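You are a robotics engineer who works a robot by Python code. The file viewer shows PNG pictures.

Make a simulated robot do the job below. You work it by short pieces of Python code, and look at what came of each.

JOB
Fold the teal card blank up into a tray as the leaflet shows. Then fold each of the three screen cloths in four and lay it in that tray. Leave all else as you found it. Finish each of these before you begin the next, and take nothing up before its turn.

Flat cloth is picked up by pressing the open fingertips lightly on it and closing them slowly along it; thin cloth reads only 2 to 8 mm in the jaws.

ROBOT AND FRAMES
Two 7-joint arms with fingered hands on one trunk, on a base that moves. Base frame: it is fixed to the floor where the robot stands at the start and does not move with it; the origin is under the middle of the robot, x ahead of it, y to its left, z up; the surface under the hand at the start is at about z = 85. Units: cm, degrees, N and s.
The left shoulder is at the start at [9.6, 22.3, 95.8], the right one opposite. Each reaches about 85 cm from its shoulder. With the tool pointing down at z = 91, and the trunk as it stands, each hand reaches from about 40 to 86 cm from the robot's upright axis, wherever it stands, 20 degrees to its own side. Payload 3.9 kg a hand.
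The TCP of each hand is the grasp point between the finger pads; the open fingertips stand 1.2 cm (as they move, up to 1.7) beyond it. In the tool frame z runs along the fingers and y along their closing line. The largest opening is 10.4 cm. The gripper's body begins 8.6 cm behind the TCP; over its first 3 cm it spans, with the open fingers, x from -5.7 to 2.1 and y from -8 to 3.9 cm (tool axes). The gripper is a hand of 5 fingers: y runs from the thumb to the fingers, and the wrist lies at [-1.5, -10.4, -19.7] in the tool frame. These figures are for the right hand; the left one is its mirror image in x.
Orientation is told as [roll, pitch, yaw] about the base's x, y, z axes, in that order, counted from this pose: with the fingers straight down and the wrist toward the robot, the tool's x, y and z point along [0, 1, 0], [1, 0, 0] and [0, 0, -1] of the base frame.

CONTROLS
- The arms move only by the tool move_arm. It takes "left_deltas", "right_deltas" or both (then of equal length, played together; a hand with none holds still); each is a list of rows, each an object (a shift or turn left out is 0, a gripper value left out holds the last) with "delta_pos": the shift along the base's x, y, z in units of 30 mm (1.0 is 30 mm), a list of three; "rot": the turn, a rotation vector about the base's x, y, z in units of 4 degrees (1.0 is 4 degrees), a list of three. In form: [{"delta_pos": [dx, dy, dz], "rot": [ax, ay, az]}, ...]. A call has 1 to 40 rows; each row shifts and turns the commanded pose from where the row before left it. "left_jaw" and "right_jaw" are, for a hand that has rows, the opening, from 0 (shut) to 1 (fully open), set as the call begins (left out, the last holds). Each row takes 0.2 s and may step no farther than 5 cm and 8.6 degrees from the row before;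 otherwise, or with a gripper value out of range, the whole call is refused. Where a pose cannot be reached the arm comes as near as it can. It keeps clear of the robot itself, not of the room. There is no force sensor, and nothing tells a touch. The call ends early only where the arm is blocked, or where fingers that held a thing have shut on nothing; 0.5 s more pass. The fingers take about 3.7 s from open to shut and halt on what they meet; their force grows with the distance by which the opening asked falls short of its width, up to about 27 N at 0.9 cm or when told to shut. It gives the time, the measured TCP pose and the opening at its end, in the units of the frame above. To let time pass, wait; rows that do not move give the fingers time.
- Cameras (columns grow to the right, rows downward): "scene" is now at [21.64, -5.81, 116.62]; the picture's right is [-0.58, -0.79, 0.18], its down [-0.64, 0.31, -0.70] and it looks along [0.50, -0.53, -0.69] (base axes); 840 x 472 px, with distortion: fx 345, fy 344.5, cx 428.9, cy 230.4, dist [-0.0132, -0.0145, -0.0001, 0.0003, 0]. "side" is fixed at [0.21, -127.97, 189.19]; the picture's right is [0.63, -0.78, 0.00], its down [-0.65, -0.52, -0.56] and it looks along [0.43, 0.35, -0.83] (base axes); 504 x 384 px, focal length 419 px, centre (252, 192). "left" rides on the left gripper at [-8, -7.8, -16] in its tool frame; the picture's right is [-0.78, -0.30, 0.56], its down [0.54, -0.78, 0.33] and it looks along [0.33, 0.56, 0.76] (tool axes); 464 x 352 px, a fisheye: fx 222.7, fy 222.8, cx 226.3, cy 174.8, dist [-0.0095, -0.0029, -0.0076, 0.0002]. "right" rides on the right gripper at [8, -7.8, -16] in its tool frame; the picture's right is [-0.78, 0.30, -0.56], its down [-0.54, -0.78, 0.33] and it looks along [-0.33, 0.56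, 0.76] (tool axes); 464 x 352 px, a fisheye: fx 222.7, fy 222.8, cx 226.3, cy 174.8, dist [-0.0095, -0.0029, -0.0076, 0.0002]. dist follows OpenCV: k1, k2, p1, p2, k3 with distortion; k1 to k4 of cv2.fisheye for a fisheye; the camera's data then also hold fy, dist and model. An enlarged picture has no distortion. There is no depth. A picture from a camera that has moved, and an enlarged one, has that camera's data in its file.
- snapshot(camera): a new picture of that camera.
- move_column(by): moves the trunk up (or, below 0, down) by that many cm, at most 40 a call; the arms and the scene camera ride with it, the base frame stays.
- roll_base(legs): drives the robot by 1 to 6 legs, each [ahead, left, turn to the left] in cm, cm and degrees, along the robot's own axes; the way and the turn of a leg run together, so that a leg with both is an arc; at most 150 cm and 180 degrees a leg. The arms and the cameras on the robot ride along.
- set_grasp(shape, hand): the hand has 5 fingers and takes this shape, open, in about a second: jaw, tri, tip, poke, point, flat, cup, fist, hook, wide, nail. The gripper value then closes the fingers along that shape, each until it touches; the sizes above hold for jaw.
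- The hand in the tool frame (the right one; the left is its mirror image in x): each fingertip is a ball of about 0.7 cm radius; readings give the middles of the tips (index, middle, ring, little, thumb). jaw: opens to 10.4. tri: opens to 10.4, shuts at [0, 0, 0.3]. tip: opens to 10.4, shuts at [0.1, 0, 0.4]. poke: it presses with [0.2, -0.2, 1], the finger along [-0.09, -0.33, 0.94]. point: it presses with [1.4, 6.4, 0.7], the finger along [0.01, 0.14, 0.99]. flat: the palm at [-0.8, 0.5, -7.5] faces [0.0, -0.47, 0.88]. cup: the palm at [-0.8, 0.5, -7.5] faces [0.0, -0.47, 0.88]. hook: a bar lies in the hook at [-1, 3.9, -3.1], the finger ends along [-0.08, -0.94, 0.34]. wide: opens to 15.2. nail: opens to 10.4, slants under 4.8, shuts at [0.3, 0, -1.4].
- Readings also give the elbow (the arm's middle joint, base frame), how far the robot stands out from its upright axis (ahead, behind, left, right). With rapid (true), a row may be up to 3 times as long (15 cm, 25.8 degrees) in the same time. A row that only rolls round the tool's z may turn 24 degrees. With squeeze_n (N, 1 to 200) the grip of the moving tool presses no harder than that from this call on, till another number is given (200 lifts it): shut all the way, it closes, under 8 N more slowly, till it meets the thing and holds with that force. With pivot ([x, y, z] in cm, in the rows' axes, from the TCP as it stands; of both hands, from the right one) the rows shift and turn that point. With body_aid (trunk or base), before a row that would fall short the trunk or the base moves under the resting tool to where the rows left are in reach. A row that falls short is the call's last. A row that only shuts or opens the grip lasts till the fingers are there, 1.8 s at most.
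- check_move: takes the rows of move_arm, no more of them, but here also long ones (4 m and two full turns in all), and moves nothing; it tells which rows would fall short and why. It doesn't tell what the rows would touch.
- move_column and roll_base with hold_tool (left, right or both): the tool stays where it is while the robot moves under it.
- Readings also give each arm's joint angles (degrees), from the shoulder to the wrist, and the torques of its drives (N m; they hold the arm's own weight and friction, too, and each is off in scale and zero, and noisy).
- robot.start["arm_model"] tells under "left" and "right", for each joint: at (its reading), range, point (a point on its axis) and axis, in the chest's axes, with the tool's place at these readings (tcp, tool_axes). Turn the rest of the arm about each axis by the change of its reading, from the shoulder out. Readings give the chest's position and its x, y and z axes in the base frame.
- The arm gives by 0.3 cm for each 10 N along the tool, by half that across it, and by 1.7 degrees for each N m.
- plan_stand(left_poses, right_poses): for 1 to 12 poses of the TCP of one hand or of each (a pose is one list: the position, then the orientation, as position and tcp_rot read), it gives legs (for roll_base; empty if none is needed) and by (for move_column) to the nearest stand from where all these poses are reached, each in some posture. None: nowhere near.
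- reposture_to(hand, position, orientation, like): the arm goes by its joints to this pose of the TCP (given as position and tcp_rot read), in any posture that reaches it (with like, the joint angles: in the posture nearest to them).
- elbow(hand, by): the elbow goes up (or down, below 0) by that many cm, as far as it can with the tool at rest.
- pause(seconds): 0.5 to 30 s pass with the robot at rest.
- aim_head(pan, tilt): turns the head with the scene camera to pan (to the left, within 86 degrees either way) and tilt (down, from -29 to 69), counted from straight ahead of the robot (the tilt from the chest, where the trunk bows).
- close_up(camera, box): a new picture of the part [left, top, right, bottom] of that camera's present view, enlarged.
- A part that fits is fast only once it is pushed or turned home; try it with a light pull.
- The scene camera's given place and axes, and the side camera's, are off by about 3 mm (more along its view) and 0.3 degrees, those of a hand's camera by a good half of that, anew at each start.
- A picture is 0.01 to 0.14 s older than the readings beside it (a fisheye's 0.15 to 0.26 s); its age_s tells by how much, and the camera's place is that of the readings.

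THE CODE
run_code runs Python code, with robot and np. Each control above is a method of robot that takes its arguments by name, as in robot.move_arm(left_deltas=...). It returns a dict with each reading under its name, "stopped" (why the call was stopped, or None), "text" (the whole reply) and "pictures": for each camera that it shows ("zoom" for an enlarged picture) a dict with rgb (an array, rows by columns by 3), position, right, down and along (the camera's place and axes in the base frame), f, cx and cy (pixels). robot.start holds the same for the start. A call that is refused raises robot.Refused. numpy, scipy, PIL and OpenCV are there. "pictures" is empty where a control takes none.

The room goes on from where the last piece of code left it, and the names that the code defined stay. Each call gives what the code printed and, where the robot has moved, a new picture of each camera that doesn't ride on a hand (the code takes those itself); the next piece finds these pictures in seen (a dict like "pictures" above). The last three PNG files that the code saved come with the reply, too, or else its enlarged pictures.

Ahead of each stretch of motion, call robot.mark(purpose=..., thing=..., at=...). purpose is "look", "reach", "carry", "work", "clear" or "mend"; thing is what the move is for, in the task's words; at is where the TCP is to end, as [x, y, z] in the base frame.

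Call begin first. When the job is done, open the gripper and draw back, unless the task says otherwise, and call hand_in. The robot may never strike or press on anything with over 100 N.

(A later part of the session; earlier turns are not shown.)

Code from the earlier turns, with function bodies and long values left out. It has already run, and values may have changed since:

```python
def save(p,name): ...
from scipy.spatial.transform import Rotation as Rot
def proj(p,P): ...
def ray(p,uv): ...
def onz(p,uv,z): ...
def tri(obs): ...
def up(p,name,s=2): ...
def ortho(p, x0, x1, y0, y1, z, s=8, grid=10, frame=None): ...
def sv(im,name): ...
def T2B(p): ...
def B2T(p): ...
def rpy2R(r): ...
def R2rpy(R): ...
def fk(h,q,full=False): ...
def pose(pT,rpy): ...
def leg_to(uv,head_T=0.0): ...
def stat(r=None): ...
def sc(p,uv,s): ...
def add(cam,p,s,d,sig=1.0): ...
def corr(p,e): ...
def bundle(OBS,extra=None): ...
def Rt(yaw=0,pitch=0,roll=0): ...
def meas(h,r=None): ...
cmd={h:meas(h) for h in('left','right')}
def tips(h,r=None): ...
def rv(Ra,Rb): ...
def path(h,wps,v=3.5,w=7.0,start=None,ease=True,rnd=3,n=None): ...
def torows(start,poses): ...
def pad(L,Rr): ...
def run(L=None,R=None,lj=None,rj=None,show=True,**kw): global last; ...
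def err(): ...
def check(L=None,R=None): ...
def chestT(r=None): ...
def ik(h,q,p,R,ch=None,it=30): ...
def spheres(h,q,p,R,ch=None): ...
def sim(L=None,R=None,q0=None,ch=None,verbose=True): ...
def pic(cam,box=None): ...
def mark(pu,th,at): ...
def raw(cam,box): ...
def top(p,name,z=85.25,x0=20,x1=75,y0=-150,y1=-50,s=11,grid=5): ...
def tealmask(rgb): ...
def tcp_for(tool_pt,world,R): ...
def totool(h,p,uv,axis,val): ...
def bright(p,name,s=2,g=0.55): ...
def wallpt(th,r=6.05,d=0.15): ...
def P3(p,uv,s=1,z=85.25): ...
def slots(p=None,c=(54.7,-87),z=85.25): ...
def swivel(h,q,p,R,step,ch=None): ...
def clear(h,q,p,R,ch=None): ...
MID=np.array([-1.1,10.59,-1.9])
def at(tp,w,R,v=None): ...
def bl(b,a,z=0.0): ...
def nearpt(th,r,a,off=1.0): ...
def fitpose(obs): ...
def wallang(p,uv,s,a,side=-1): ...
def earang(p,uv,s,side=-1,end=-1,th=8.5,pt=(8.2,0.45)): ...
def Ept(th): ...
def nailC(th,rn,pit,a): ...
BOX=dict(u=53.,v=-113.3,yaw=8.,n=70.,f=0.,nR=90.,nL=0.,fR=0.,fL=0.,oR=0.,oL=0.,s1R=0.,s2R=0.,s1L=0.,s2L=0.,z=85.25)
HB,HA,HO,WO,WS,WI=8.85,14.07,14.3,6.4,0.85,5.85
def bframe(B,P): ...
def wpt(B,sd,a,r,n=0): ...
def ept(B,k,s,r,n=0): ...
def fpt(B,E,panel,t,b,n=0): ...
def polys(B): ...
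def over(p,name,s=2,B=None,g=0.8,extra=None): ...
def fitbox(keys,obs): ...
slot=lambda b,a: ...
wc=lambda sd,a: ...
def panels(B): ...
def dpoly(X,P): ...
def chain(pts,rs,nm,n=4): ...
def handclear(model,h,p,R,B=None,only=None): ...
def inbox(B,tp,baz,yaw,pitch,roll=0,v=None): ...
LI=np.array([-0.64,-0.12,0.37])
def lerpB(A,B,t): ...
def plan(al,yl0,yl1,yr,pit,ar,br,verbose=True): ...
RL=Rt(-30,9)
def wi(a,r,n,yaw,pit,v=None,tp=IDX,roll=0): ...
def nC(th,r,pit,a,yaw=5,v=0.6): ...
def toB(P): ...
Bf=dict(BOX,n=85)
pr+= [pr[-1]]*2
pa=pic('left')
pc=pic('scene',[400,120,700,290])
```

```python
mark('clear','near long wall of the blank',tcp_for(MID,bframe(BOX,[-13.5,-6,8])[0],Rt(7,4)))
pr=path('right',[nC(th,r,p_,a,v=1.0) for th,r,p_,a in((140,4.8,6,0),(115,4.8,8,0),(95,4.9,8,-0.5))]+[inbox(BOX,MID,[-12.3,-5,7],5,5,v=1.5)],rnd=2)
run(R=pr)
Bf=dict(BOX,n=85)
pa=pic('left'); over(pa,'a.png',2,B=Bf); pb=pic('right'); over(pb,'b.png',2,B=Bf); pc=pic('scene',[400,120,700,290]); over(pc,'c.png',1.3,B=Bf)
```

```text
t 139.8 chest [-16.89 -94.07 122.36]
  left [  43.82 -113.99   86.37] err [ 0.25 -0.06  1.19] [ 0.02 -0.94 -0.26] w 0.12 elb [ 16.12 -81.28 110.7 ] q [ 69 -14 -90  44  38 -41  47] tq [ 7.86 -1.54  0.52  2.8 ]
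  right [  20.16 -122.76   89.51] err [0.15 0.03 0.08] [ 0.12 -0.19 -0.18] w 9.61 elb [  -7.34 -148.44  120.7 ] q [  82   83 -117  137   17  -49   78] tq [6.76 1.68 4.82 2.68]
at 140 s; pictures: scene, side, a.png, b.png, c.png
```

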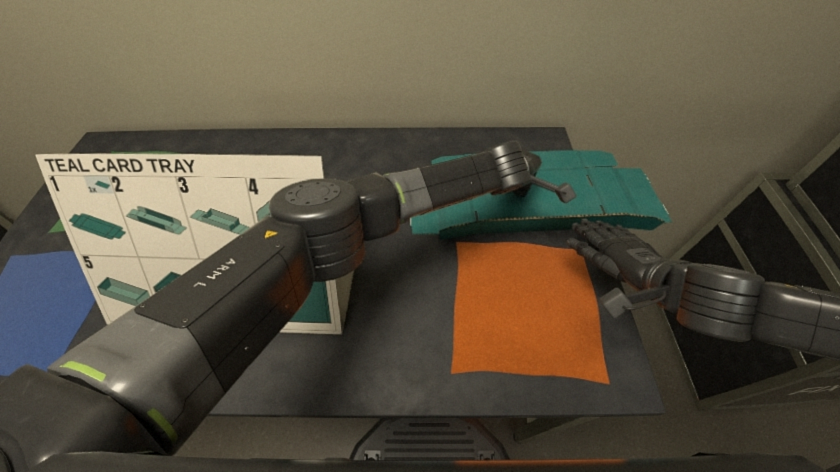

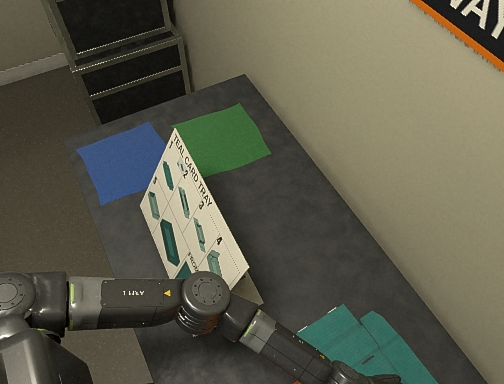

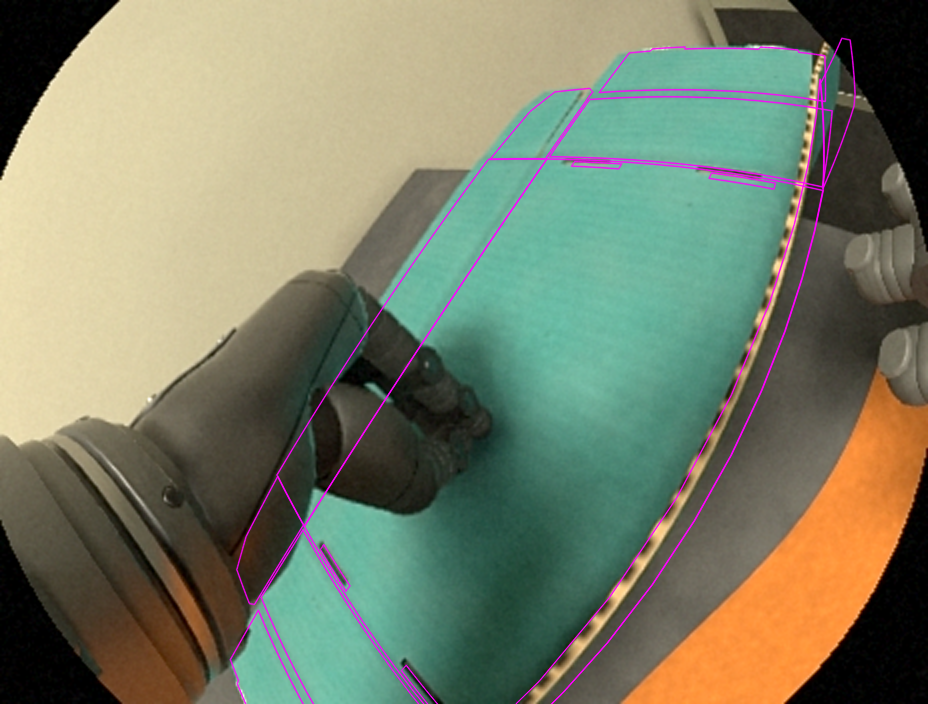

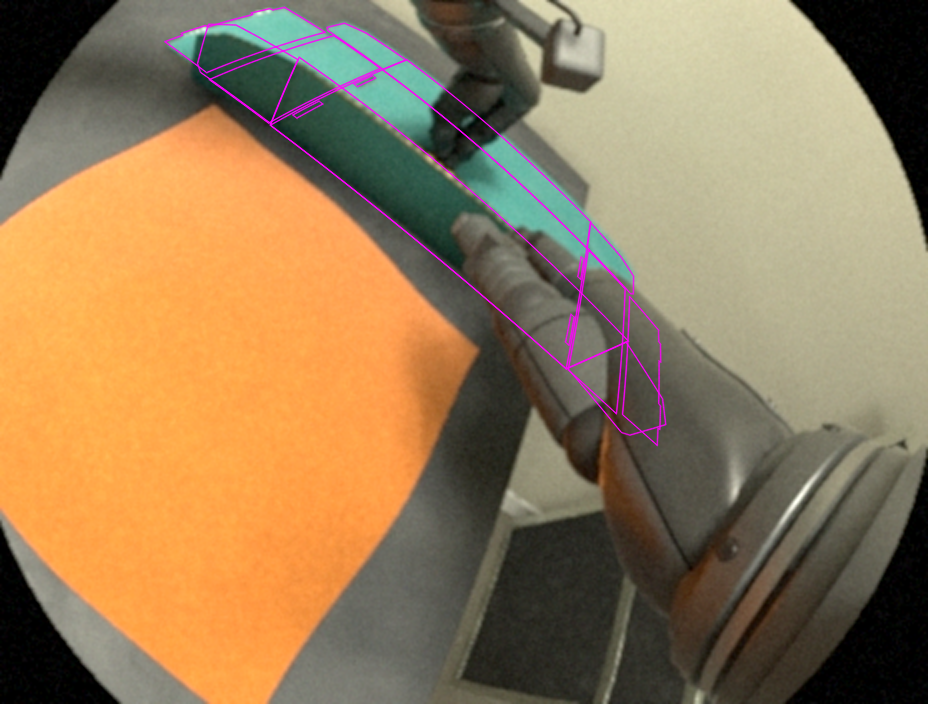

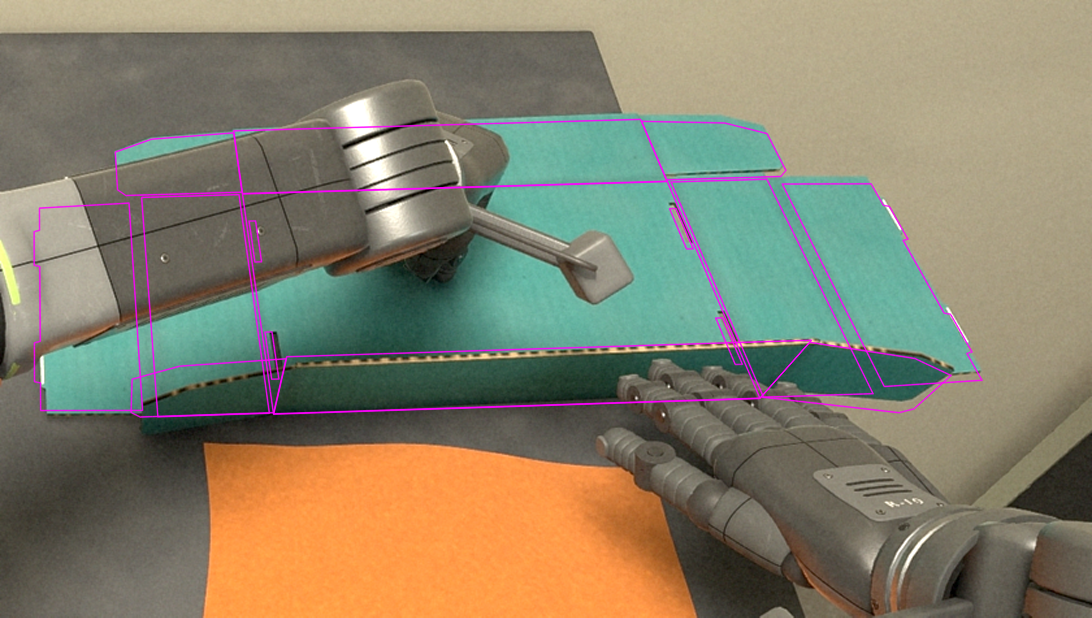

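```python
fitbox(['u','v','yaw','n'],[(slot(1,-1),pa,(586,161),2),(slot(-1,-1),pa,(729,173),2),(lambda B:fpt(B,'R',2,WI,-8.08),pc,(979,372),1.3),(lambda B:fpt(B,'R',2,WI,8.08),pc,(865,178),1.3),(lambda B:fpt(B,'L',2,WI,-8.08),pc,(47,413),1.3),(lambda B:wpt(B,'f',-HA,6.05),pc,(637,114),1.3),(wc('n',1),pc,(287,364),1.3),(wc('n',-1),pc,(815,342),1.3)])
print(wpt(BOX,'f',-HA,6.05),wpt(BOX,'f',-HA,0))
Rh=Rt(10,0)
pr=path('right',[([24,-126,96],Rt(8,3)),([35,-129,96.5],Rh)],v=3); sim(R=pr)
mark('reach','far long wall of the blank',[53,-131,83])
run(R=pr)
last=robot.set_grasp(shape='hook',hand='right'); print(last['right_fingertips'],last['right_width'])
pa=pic('left',[300,20,464,220]); bright(pa,'a.png',2,0.7); pb=pic('right',[130,80,330,280]); bright(pb,'b.png',2,0.7); pc=pic('scene',[550,130,700,250]); bright(pc,'c.png',1.3,0.7)
```

```text
{'u': 42.9, 'v': -117.2, 'yaw': 3.0, 'n': 80.7} res [0.23 0.24 0.13 0.16 0.22 0.05 0.24 0.03]
[  58.49 -130.51   85.25] [  52.45 -130.82   85.25]
9 rows {'right -ikerr': (-0.0, 8, ''), 'right elbowbend': (104.8, 8, ''), 'right limit': (7.9, 0, 4), 'right leaflet': (35.9, 0, 'cam'), 'right wall': (30.6, 8, 'palm'), 'right table': (12.0, 0, 'palm'), 'arms': (6.7, 1, ('cam', 'palm'))}
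   right end q [  97   72 -109  105   69  -44   33] elbow [  -0.85 -146.64  123.04]
t 142.7 chest [-16.86 -94.1  122.29]
  left [  43.72 -114.07   86.33] err [ 0.15 -0.13  1.15] [ 0.04 -0.72 -0.28] w 0.0 elb [ 16.22 -81.24 110.6 ] q [ 69 -14 -90  44  38 -41  47] tq [ 9.04 -0.91  0.59  2.07]
  right [  35.07 -129.07   96.58] err [ 0.07 -0.07  0.08] [ 0.03 -0.2  -0.34] w 9.61 elb [  -0.74 -146.6   123.3 ] q [  99   72 -111  105   68  -44   34] tq [11.79 -1.01  7.01  0.14]
[[0.71, 3.47, -1.5], [-0.97, 3.88, -1.01], [-2.82, 3.29, -1.48], [-4.76, 2.58, -2.9], [4.93, 5.01, -4.24]] 4.0
at 144 s; pictures: scene, side, a.png, b.png, c.png
```

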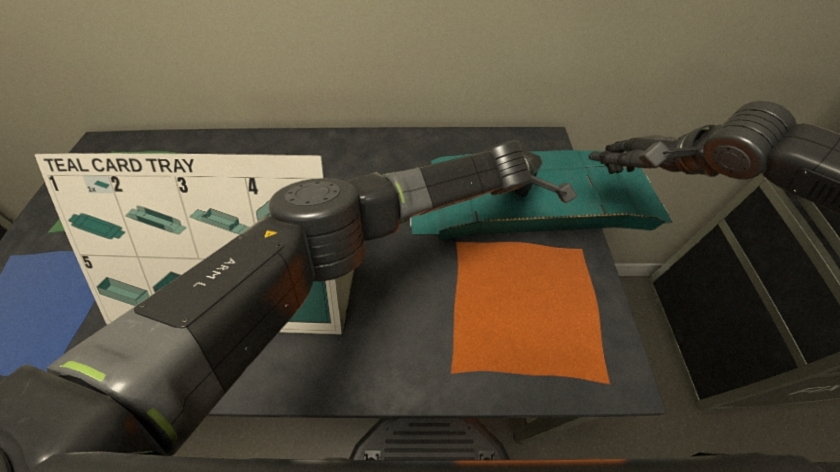

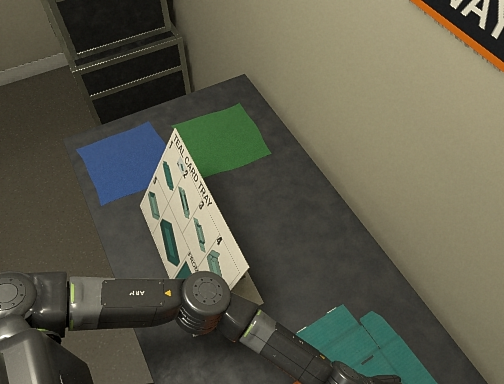

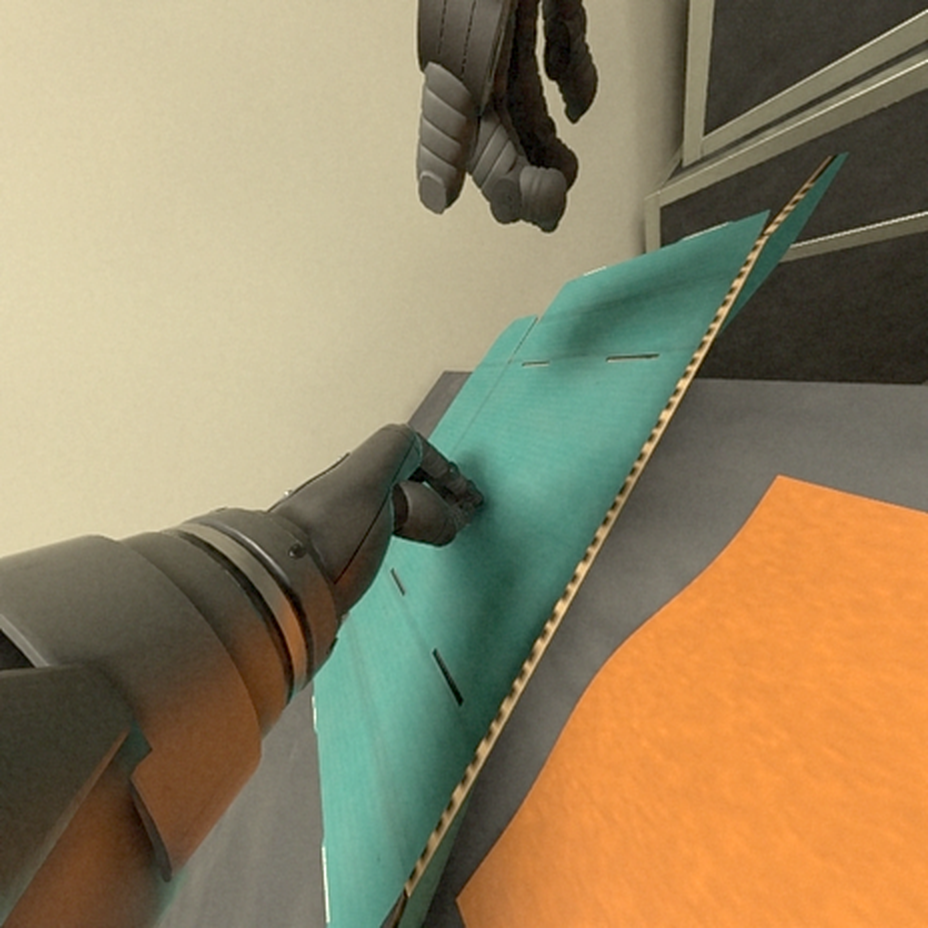

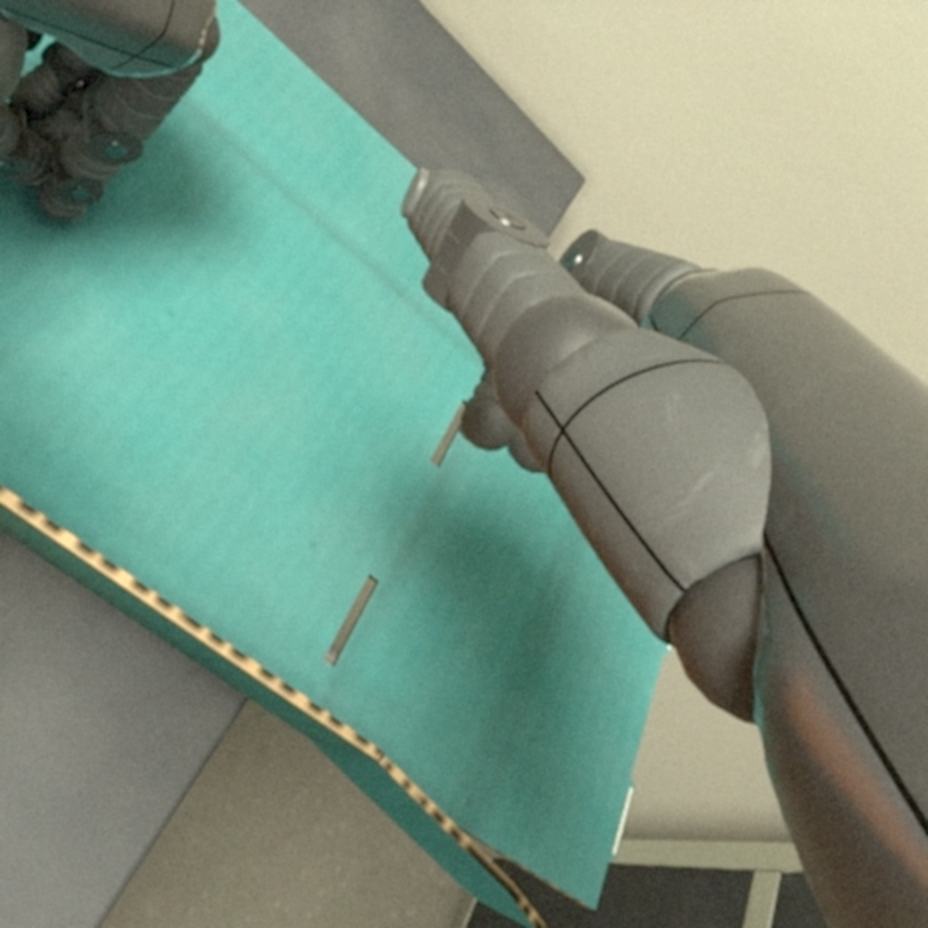

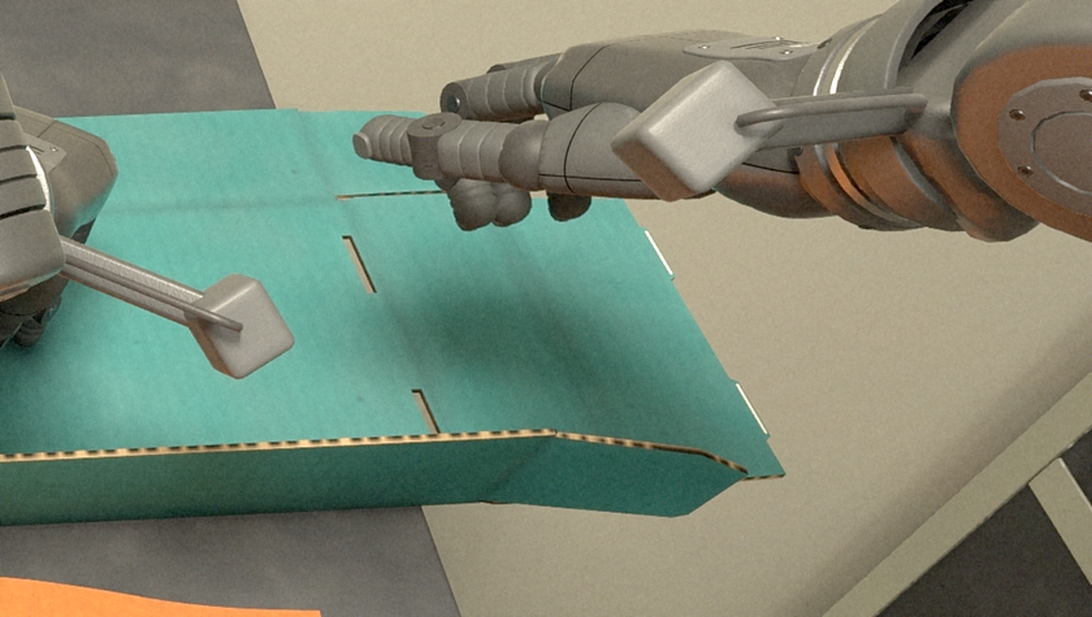

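```python
HI=np.array([0.71,3.47,-1.5])
def chest_for(du=0,dv=0,dyaw=0,by=0):
    cp,C=chestT(); x,y,h=last['robot x, y, heading']; base=B2T([x,y,0])
    Rz=Rot.from_euler('z',dyaw,degrees=True).as_matrix(); hip=cp-29.2*C[:,2]
    C2=Rz@Rot.from_rotvec(C[:,1]*np.radians(-by*16.9/24)).as_matrix()@C
    hip2=base+Rz@(hip-base)+[du,dv,by]
    return hip2+29.2*C2[:,2],C2
def test(h,p,R,ch,q0=None):
    q=np.array(q0 if q0 is not None else last[h+'_joint angles'],float); p0,R0_=cmd[h]
    for pp,RR in path(h,[(p,R)],v=3,rnd=1): q,e,er=ik(h,q,pp,RR,ch)
    return np.round(q).astype(int),round(e,1),clear(h,q,p,R,ch)[0]
for kw in({},dict(du=2.7),dict(by=-5),dict(du=2.7,by=-4),dict(du=2.7,dyaw=-5,by=-6),dict(du=2.7,by=-8)):
    ch=chest_for(**kw); print(kw,ch[0])
    for u,pit in((57.6,3),(60,3)): print('   R',u,test('right',*at(HI,[u,-130.8,84.2],Rt(0,pit,14)),ch))
    for v in(-114.5,-118): print('   L',v,test('left',*at(LI,[42,v,85.9],RL),ch))
```

```text
{} [-16.86 -94.09 122.29]
   R 57.6 (array([ 68,  25, -82,  12, 122, -37, -32]), np.float64(1.1), np.float64(43.6))
   R 60 (array([ 67,  27, -82,  17, 119, -34, -27]), np.float64(2.7), np.float64(44.2))
   L -114.5 (array([ 68, -12, -90,  48,  36, -44,  50]), np.float64(0.0), np.float64(3.9))
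   L -118 (array([ 68, -21, -90,  36,  39, -41,  46]), np.float64(0.4), np.float64(7.4))
{'du': 2.7} [-14.16 -94.09 122.29]
   R 57.6 (array([ 69,  38, -92,  37, 118, -29, -15]), np.float64(0.0), np.float64(46.5))
   R 60 (array([ 69,  23, -83,   7, 125, -39, -35]), np.float64(0.0), np.float64(41.9))
   L -114.5 (array([ 68,  -9, -91,  58,  32, -48,  56]), np.float64(0.0), np.float64(1.0))
   L -118 (array([ 68, -17, -91,  47,  33, -46,  54]), np.float64(0.0), np.float64(3.5))
{'by': -5} [-15.07 -94.09 117.21]
   R 57.6 (array([ 79,  41, -95,  42, 113, -32,  -7]), np.float64(0.0), np.float64(46.0))
   R 60 (array([ 78,  32, -89,  25, 118, -38, -19]), np.float64(0.0), np.float64(44.3))
   L -114.5 (array([ 76,  -9, -87,  61,  36, -53,  53]), np.float64(0.0), np.float64(-0.3))
   L -118 (array([ 76, -16, -87,  51,  37, -51,  51]), np.float64(0.0), np.float64(1.8))
{'du': 2.7, 'by': -4} [-12.73 -94.09 118.24]
   R 57.6 (array([ 79,  46, -99,  52, 110, -28,  -1]), np.float64(0.0), np.float64(45.4))
   R 60 (array([ 77,  40, -94,  40, 114, -32,  -9]), np.float64(0.0), np.float64(45.0))
   L -114.5 (array([ 74,  -7, -89,  67,  33, -55,  58]), np.float64(0.0), np.float64(-2.1))
   L -118 (array([ 74, -14, -89,  58,  34, -54,  56]), np.float64(0.0), np.float64(-0.4))
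{'du': 2.7, 'dyaw': -5, 'by': -6} [-12.04 -94.04 116.18]
   R 57.6 (array([ 82,  40, -97,  50, 107, -32,   0]), np.float64(0.0), np.float64(45.5))
   R 60 (array([ 80,  33, -92,  37, 111, -35,  -9]), np.float64(0.0), np.float64(44.9))
   L -114.5 (array([ 76,   0, -87,  76,  32, -61,  61]), np.float64(0.0), np.float64(-4.5))
   L -118 (array([ 77,  -6, -87,  68,  33, -60,  60]), np.float64(0.0), np.float64(-4.1))
{'du': 2.7, 'by': -8} [-11.3  -94.09 114.11]
   R 57.6 (array([  88,   52, -102,   62,  103,  -30,    9]), np.float64(0.0), np.float64(43.1))
   R 60 (array([ 86,  47, -99,  53, 107, -32,   2]), np.float64(0.0), np.float64(43.1))
   L -114.5 (array([ 79,  -6, -86,  74,  35, -62,  58]), np.float64(0.0), np.float64(-4.4))
   L -118 (array([ 80, -12, -86,  65,  35, -61,  57]), np.float64(0.0), np.float64(-3.8))
at 144 s; pictures: none, as the robot has not moved
```

```python
HOOK=chain([(0.71,3.47,-1.5),(0.85,5.15,-2.1),(0.75,6.2,-4.5),(0.4,2.1,-6.5)],[.62,.85,.95,1.0],'idx',3)+chain([(-0.97,3.88,-1.01),(-0.9,5.55,-1.65),(-1.0,6.5,-4.2),(-1.2,2.3,-6.3)],[.62,.85,.95,1.0],'mid',3)+chain([(-2.82,3.29,-1.48),(-2.8,5,-2.1),(-2.8,6.1,-4.5),(-2.9,2.1,-6.5)],[.62,.85,.95,1.0],'ring',3)+chain([(-4.76,2.58,-2.9),(-4.7,4.2,-3.5),(-4.6,5,-5.5),(-4.5,1.4,-7.2),(-4,-4,-11.5)],[.62,.85,.95,1.0,1.7],'lit',3)+chain([(4.93,5.01,-4.24),(4.5,2.5,-5.7),(3.1,-0.2,-7.4),(1.3,-4,-10.3)],[.8,1.1,1.2,2.0],'th')+[(np.array([x,0.3,-8.6]),1.2,'palm') for x in(-3,-1,1)]
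Rh=Rt(6,0,3)
w0=wpt(BOX,'n',-9.0,3.9,0.7); print(w0)
pr=path('right',[at(HI,w0+[1.6,0,2.5],Rh,2),at(HI,w0+[1.0,0,0],Rh,1.2),at(HI,w0+[-2.7,0.4,0],Rt(-3,0,3),0.55)],rnd=2)
print([handclear(HOOK,'right',*x,only=['n','nR']) for x in pr[:10]])
lp=cmd['left'][0]; plf=path('left',[(lp+[0,0,0.95],RL,0.3)],rnd=1); sim(plf,pr)
mark('carry','teal card blank',pr[-1][0])
run(plf,pr); print(tips('right')[:4])
BOX.update(yaw=-6,u=42.2,v=-117.2)
pa=pic('left'); over(pa,'a.png',2); pc=pic('scene',[400,120,700,290]); over(pc,'c.png',1.3)
```

```text
[  34.57 -126.66   89.21]
[{}, {}, {}, {'n': (2.16, 'ring0.0'), 'nR': (2.35, 'lit0.0')}, {'n': (1.29, 'lit0.0'), 'nR': (1.31, 'lit0.0')}, {'n': (0.83, 'lit0.0'), 'nR': (0.79, 'lit0.0')}, {'n': (0.3, 'lit0.0'), 'nR': (0.24, 'lit0.0')}, {'n': (-0.2, 'lit0.0'), 'nR': (-0.38, 'lit0.0')}, {'n': (-0.55, 'ring0.0'), 'nR': (-0.52, 'lit0.3')}, {'n': (-0.61, 'ring0.3'), 'nR': (-0.66, 'lit0.7')}]
14 rows {'left -ikerr': (-0.0, 13, ''), 'left elbowbend': (42.0, 0, ''), 'left limit': (8.3, 0, 2), 'left leaflet': (4.4, 3, 'fore'), 'left wall': (22.3, 13, 'palm'), 'left table': (7.2, 0, 'palm'), 'right -ikerr': (-0.0, 13, ''), 'right elbowbend': (105.4, 0, ''), 'right limit': (27.1, 13, 4), 'right leaflet': (36.3, 13, 'cam'), 'right wall': (31.0, 0, 'palm'), 'right table': (9.3, 13, 'palm'), 'arms': (3.7, 6, ('cam', 'cam'))}
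   left end q [ 69 -14 -90  43  39 -41  47] elbow [ 16.01 -81.53 110.58]
   right end q [  83   74 -112  117   36  -44   73] elbow [  -2.43 -147.19  120.22]
t 146.8 chest [-16.78 -94.12 122.36]
  left [  43.52 -113.92   86.42] err [-0.06  0.02  0.29] [ 0.14  0.04 -0.12] w 0.0 elb [ 16.32 -80.98 110.7 ] q [ 69 -13 -89  45  38 -42  47] tq [19.07 -1.27  4.85  2.23]
  right [  28.55 -126.77   87.8 ] err [ 0.17 -0.06  0.12] [-0.11 -0.09  0.06] w 4.0 elb [  -2.34 -147.18  120.3 ] q [  83   74 -111  117   36  -45   73] tq [8.26 2.17 5.06 1.33]
[[  31.77 -126.27   89.52]
 [  32.18 -127.96   88.79]
 [  31.57 -129.78   89.16]
 [  30.35 -131.73   90.62]]
at 147 s; pictures: scene, side, a.png, c.png
```

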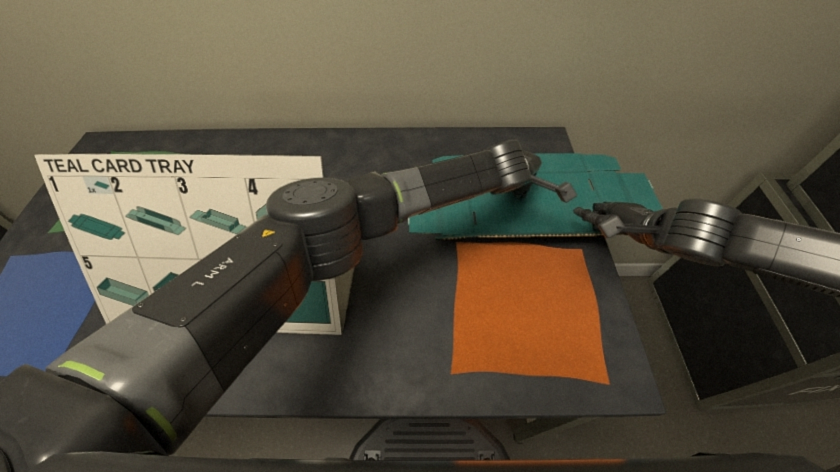

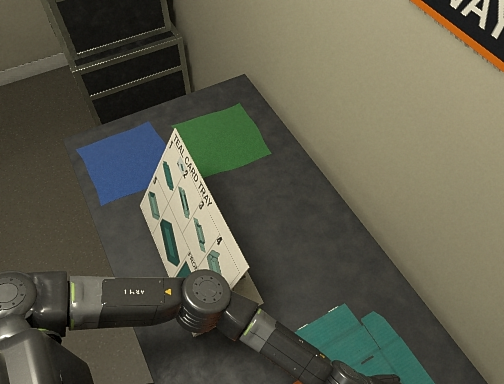

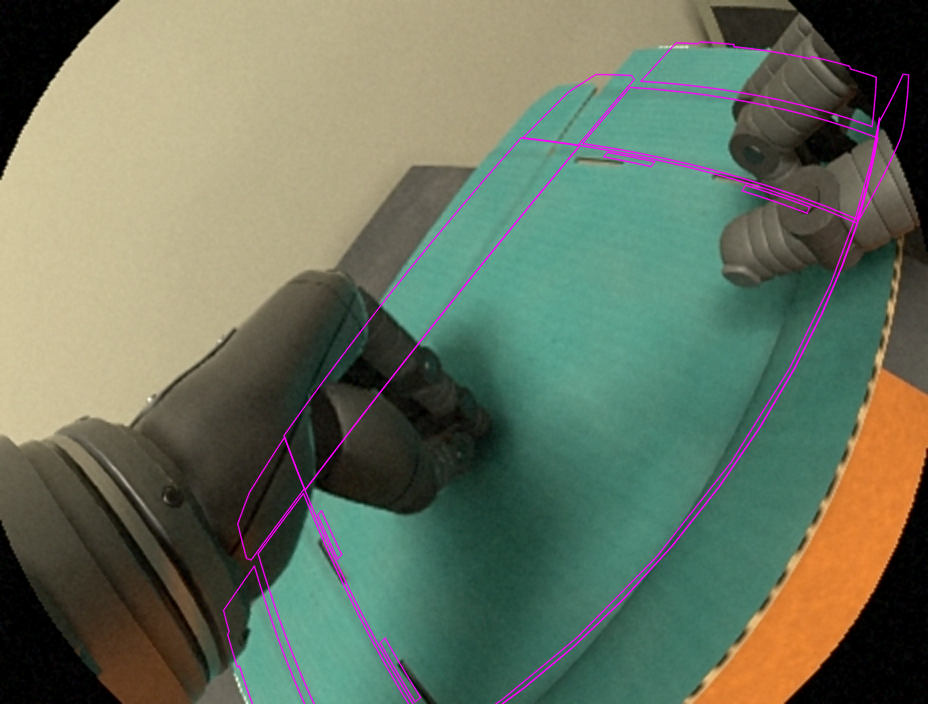

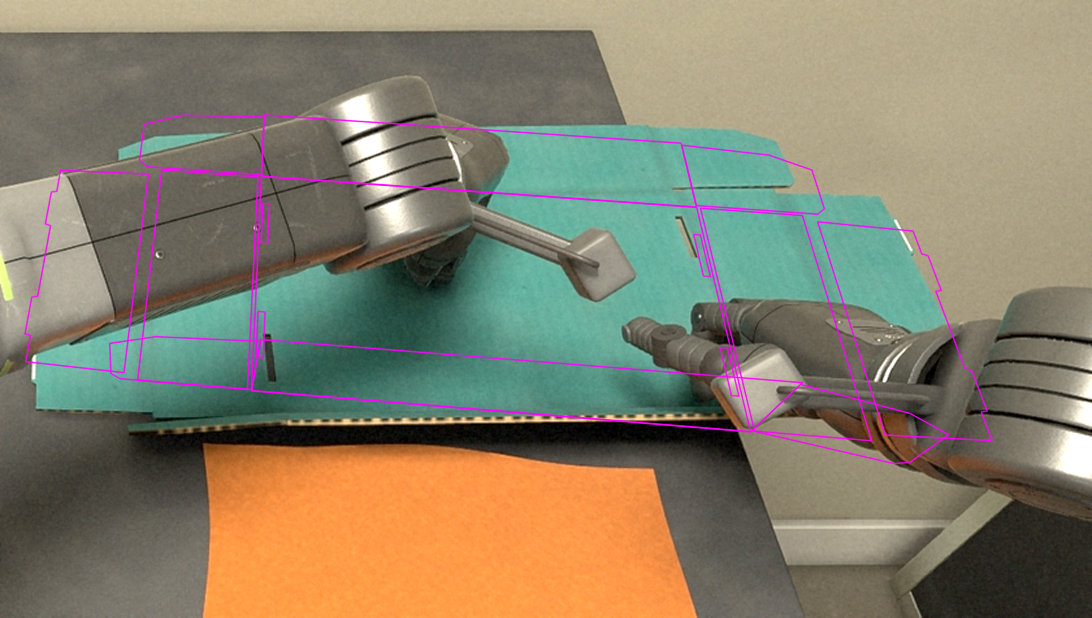

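```python
import inspect
print(BOX)
stat()
ps=pic('scene',None) if False else None
```

```text
{'u': 42.2, 'v': -117.2, 'yaw': -6, 'n': 80.72714935072345, 'f': 0.0, 'nR': -10, 'nL': 0.0, 'fR': 0.0, 'fL': 0.0, 'oR': 0.0, 'oL': 0.0, 's1R': 0.0, 's2R': 0.0, 's1L': 0.0, 's2L': 0.0, 'z': 85.25}
t 146.8 stopped None base [-14.21 -93.75] 0.4 chest [-16.78 -94.12 122.36]
  left [  43.52 -113.92   86.42] [  0.1   -8.9  -30.14] w 0.0 jaw elbow [ 16.32 -80.98 110.7 ] q [ 68.9 -13.3 -89.4  45.3  38.2 -42.2  47.2]
  right [  28.55 -126.77   87.8 ] [ 2.9  -0.1  -2.94] w 4.0 hook elbow [  -2.34 -147.18  120.3 ] q [  83.1   74.4 -110.9  117.3   36.4  -45.1   72.9]
at 147 s; pictures: none, as the robot has not moved
```

```python
ps=pic('scene'); pc=pic('scene',[400,120,700,290]); pS=pic('side'); pr=pic('right'); pl=pic('left')
bright(ps,'a.png',1.5,0.8); bright(pc,'b.png',1.3,0.8); bright(pS,'c.png',2,0.8)
```

```text
at 147 s; pictures: a.png, b.png, c.png
```

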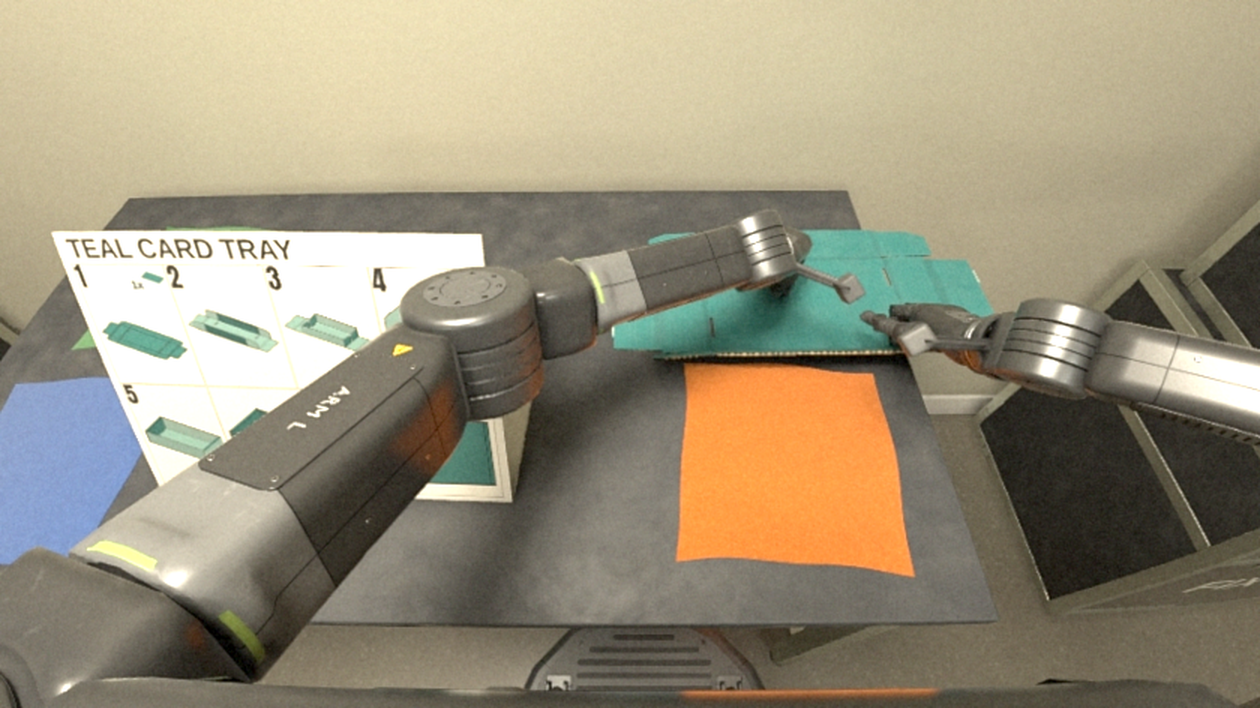

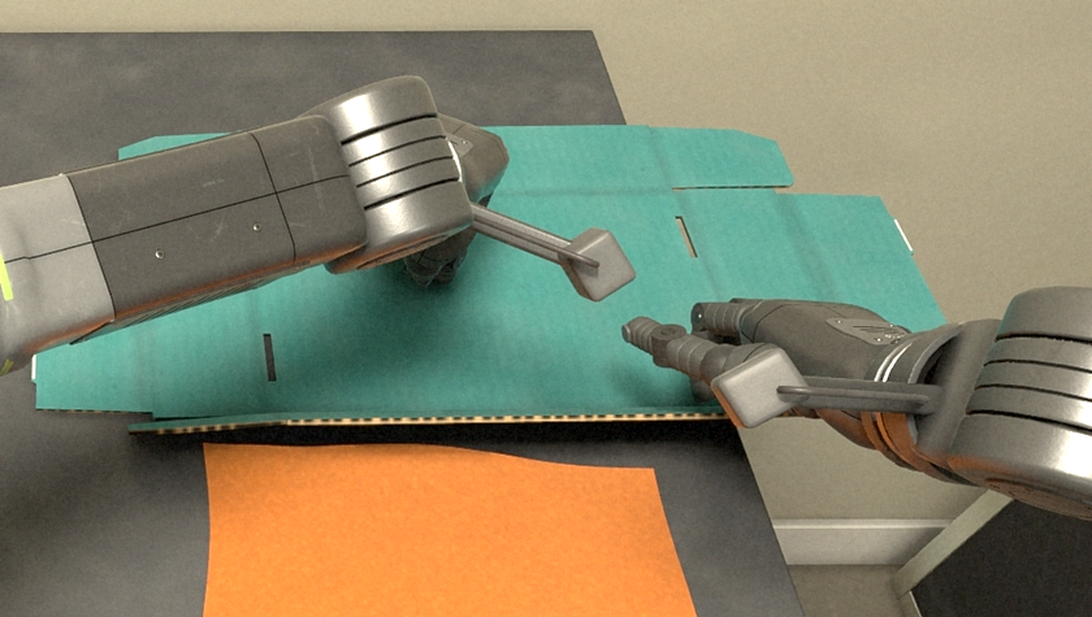

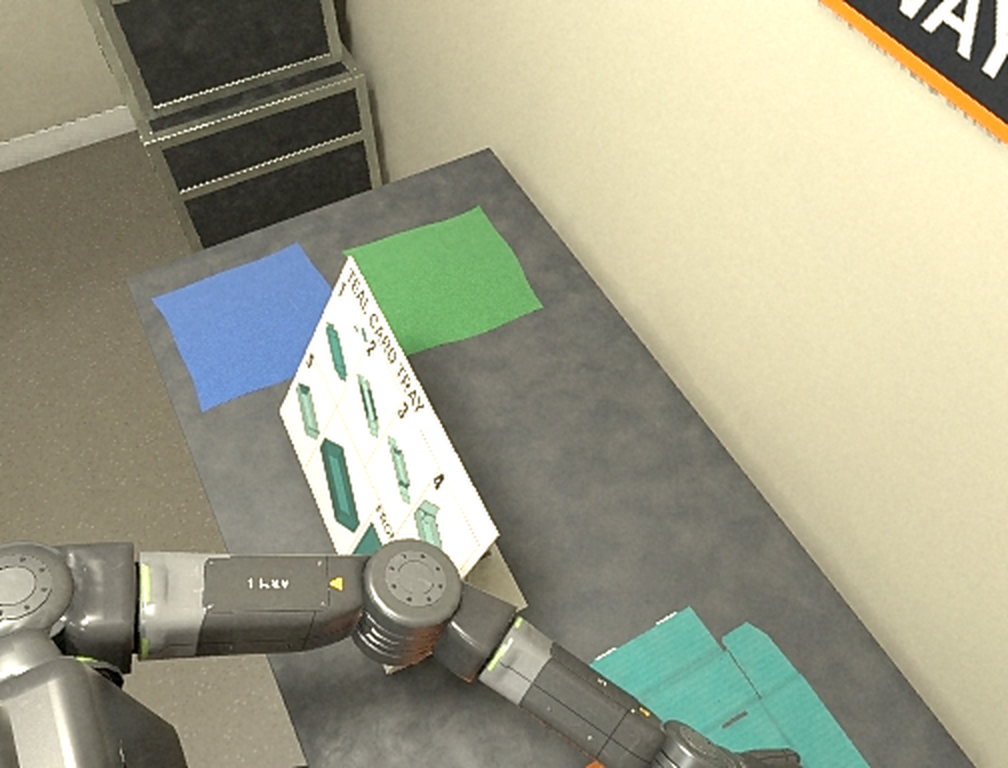

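```python
fitbox(['u','v','yaw','n'],[(wc('f',-1),pc,(651,126),1.3),(lambda B:fpt(B,'R',2,WI,8.5),pc,(880,197),1.3),(slot(1,-1),pc,(686,237),1.3),(slot(-1,1),pc,(268,358),1.3),(lambda B:fpt(B,'L',2,WI,-8.5),pc,(36,409),1.3),(wc('n',1),pc,(285,423),1.3)])
print(WO,WS,WI,HO,HA,HB)
over(pc,'a.png',1.3); over(pr,'b.png',2.2); over(pl,'c.png',2.2)
print(tips('right')); print(tips('left'))
print(wpt(BOX,'f',-HA,6.05), wpt(BOX,'n',-HA,0), wpt(BOX,'n',HA,0))
```

```text
{'u': 42.1, 'v': -117.2, 'yaw': 0.3, 'n': 52.0} res [0.21 0.26 0.13 0.16 0.11 0.1 ]
6.4 0.85 5.85 14.3 14.07 8.85
[[  31.77 -126.27   89.52]
 [  32.18 -127.96   88.79]
 [  31.57 -129.78   89.16]
 [  30.35 -131.73   90.62]
 [  33.65 -122.25   92.3 ]]
[[  43.04 -114.63   86.1 ]
 [  44.35 -112.99   86.08]
 [  45.2  -111.71   86.47]
 [  46.04 -110.43   87.73]
 [  43.26 -113.44   86.35]]
[  57.07 -131.15   85.25] [  33.32 -131.28   85.25] [  33.17 -103.14   85.25]
at 147 s; pictures: a.png, b.png, c.png
```

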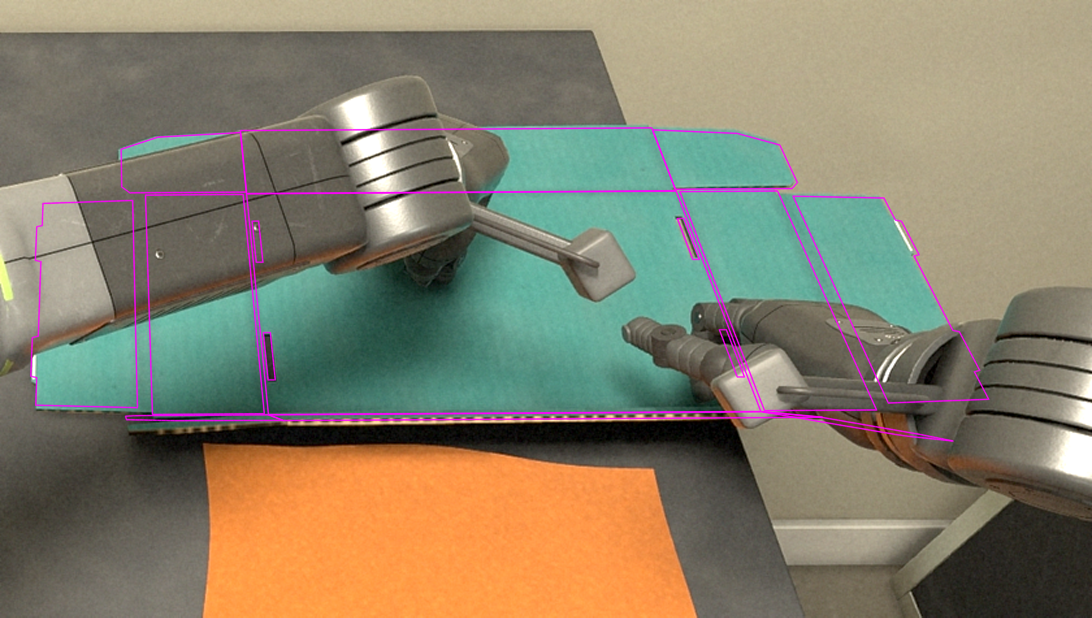

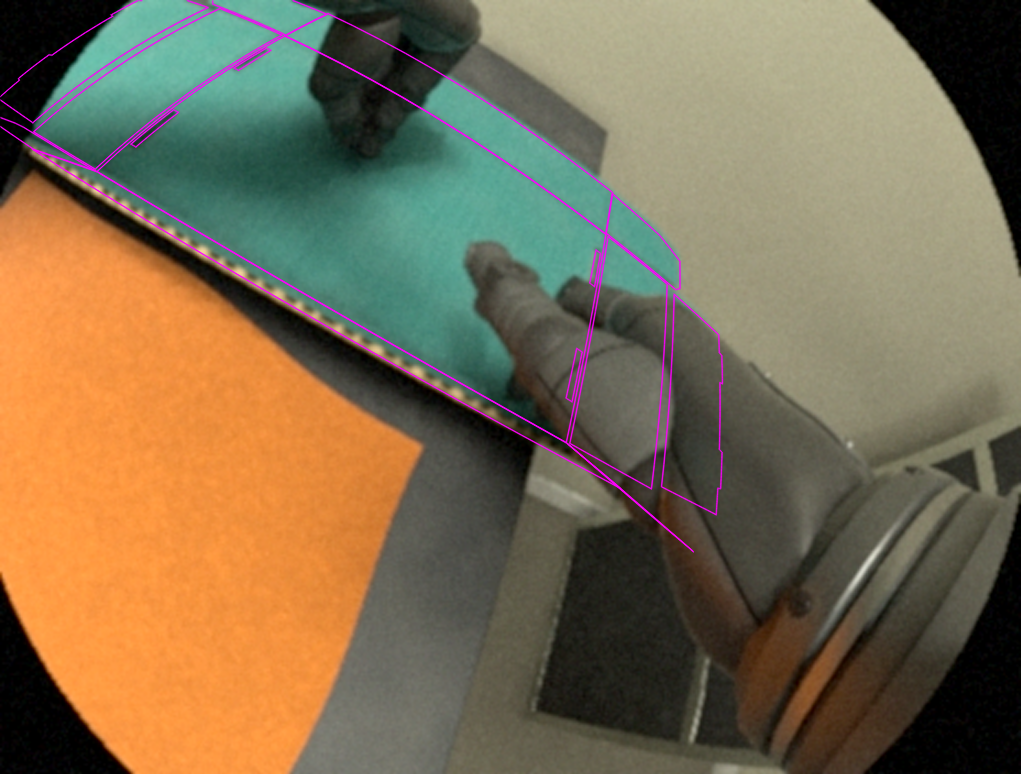

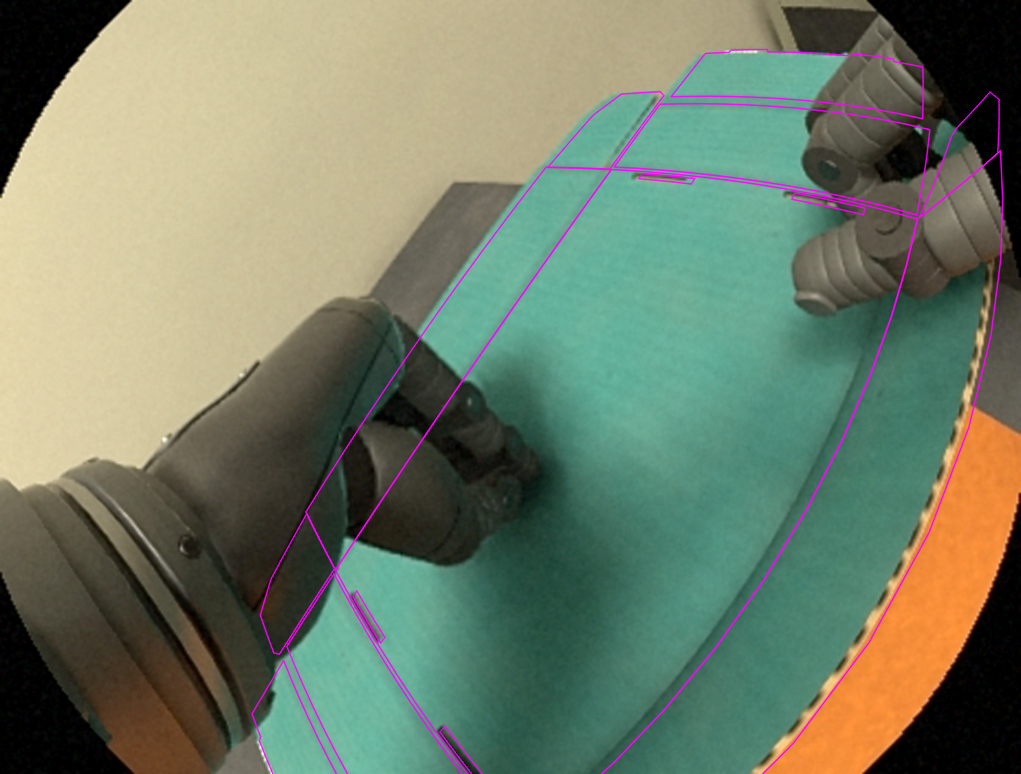

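```python
p0=cmd['left'][0]
L=path('left',[(p0+[0,0,1.0],RL,0.5),((41.8,-115.3,87.3),RL,1.2)])
sim(L,None)
mark('work','teal card blank',(41.8,-115.3,87.3))
run(L,None)
pc=pic('scene',[400,120,700,290]); over(pc,'a.png',1.3); pl=pic('left'); over(pl,'b.png',2.2)
print(tips('right'))
```

```text
6 rows {'left -ikerr': (-0.0, 5, ''), 'left elbowbend': (43.8, 0, ''), 'left limit': (8.9, 5, 2), 'left leaflet': (4.3, 2, 'fore'), 'left wall': (22.3, 1, 'palm'), 'left table': (8.0, 0, 'palm'), 'arms': (2.6, 5, ('cam', 'cam'))}
   left end q [ 69 -14 -90  48  36 -45  51] elbow [ 16.2  -81.45 110.85]
t 148.5 chest [-16.74 -94.15 122.36]
  left [  41.71 -115.19   87.4 ] err [-0.09  0.11  0.1 ] [ 0.19  0.12 -0.02] w 0.0 elb [ 16.38 -80.85 110.8 ] q [ 69 -13 -89  50  36 -46  51] tq [21.31 -1.64  7.    3.52]
  right [  28.52 -126.8    87.75] err [ 0.14 -0.09  0.07] [-0.    0.   -0.04] w 4.0 elb [  -2.34 -147.18  120.3 ] q [  83   74 -111  117   36  -45   73] tq [9.29 1.06 5.61 1.05]
[[  31.75 -126.31   89.47]
 [  32.15 -128.     88.73]
 [  31.44 -129.87   89.08]
 [  30.49 -131.78   90.47]
 [  33.63 -122.31   92.25]]
at 149 s; pictures: scene, side, a.png, b.png
```

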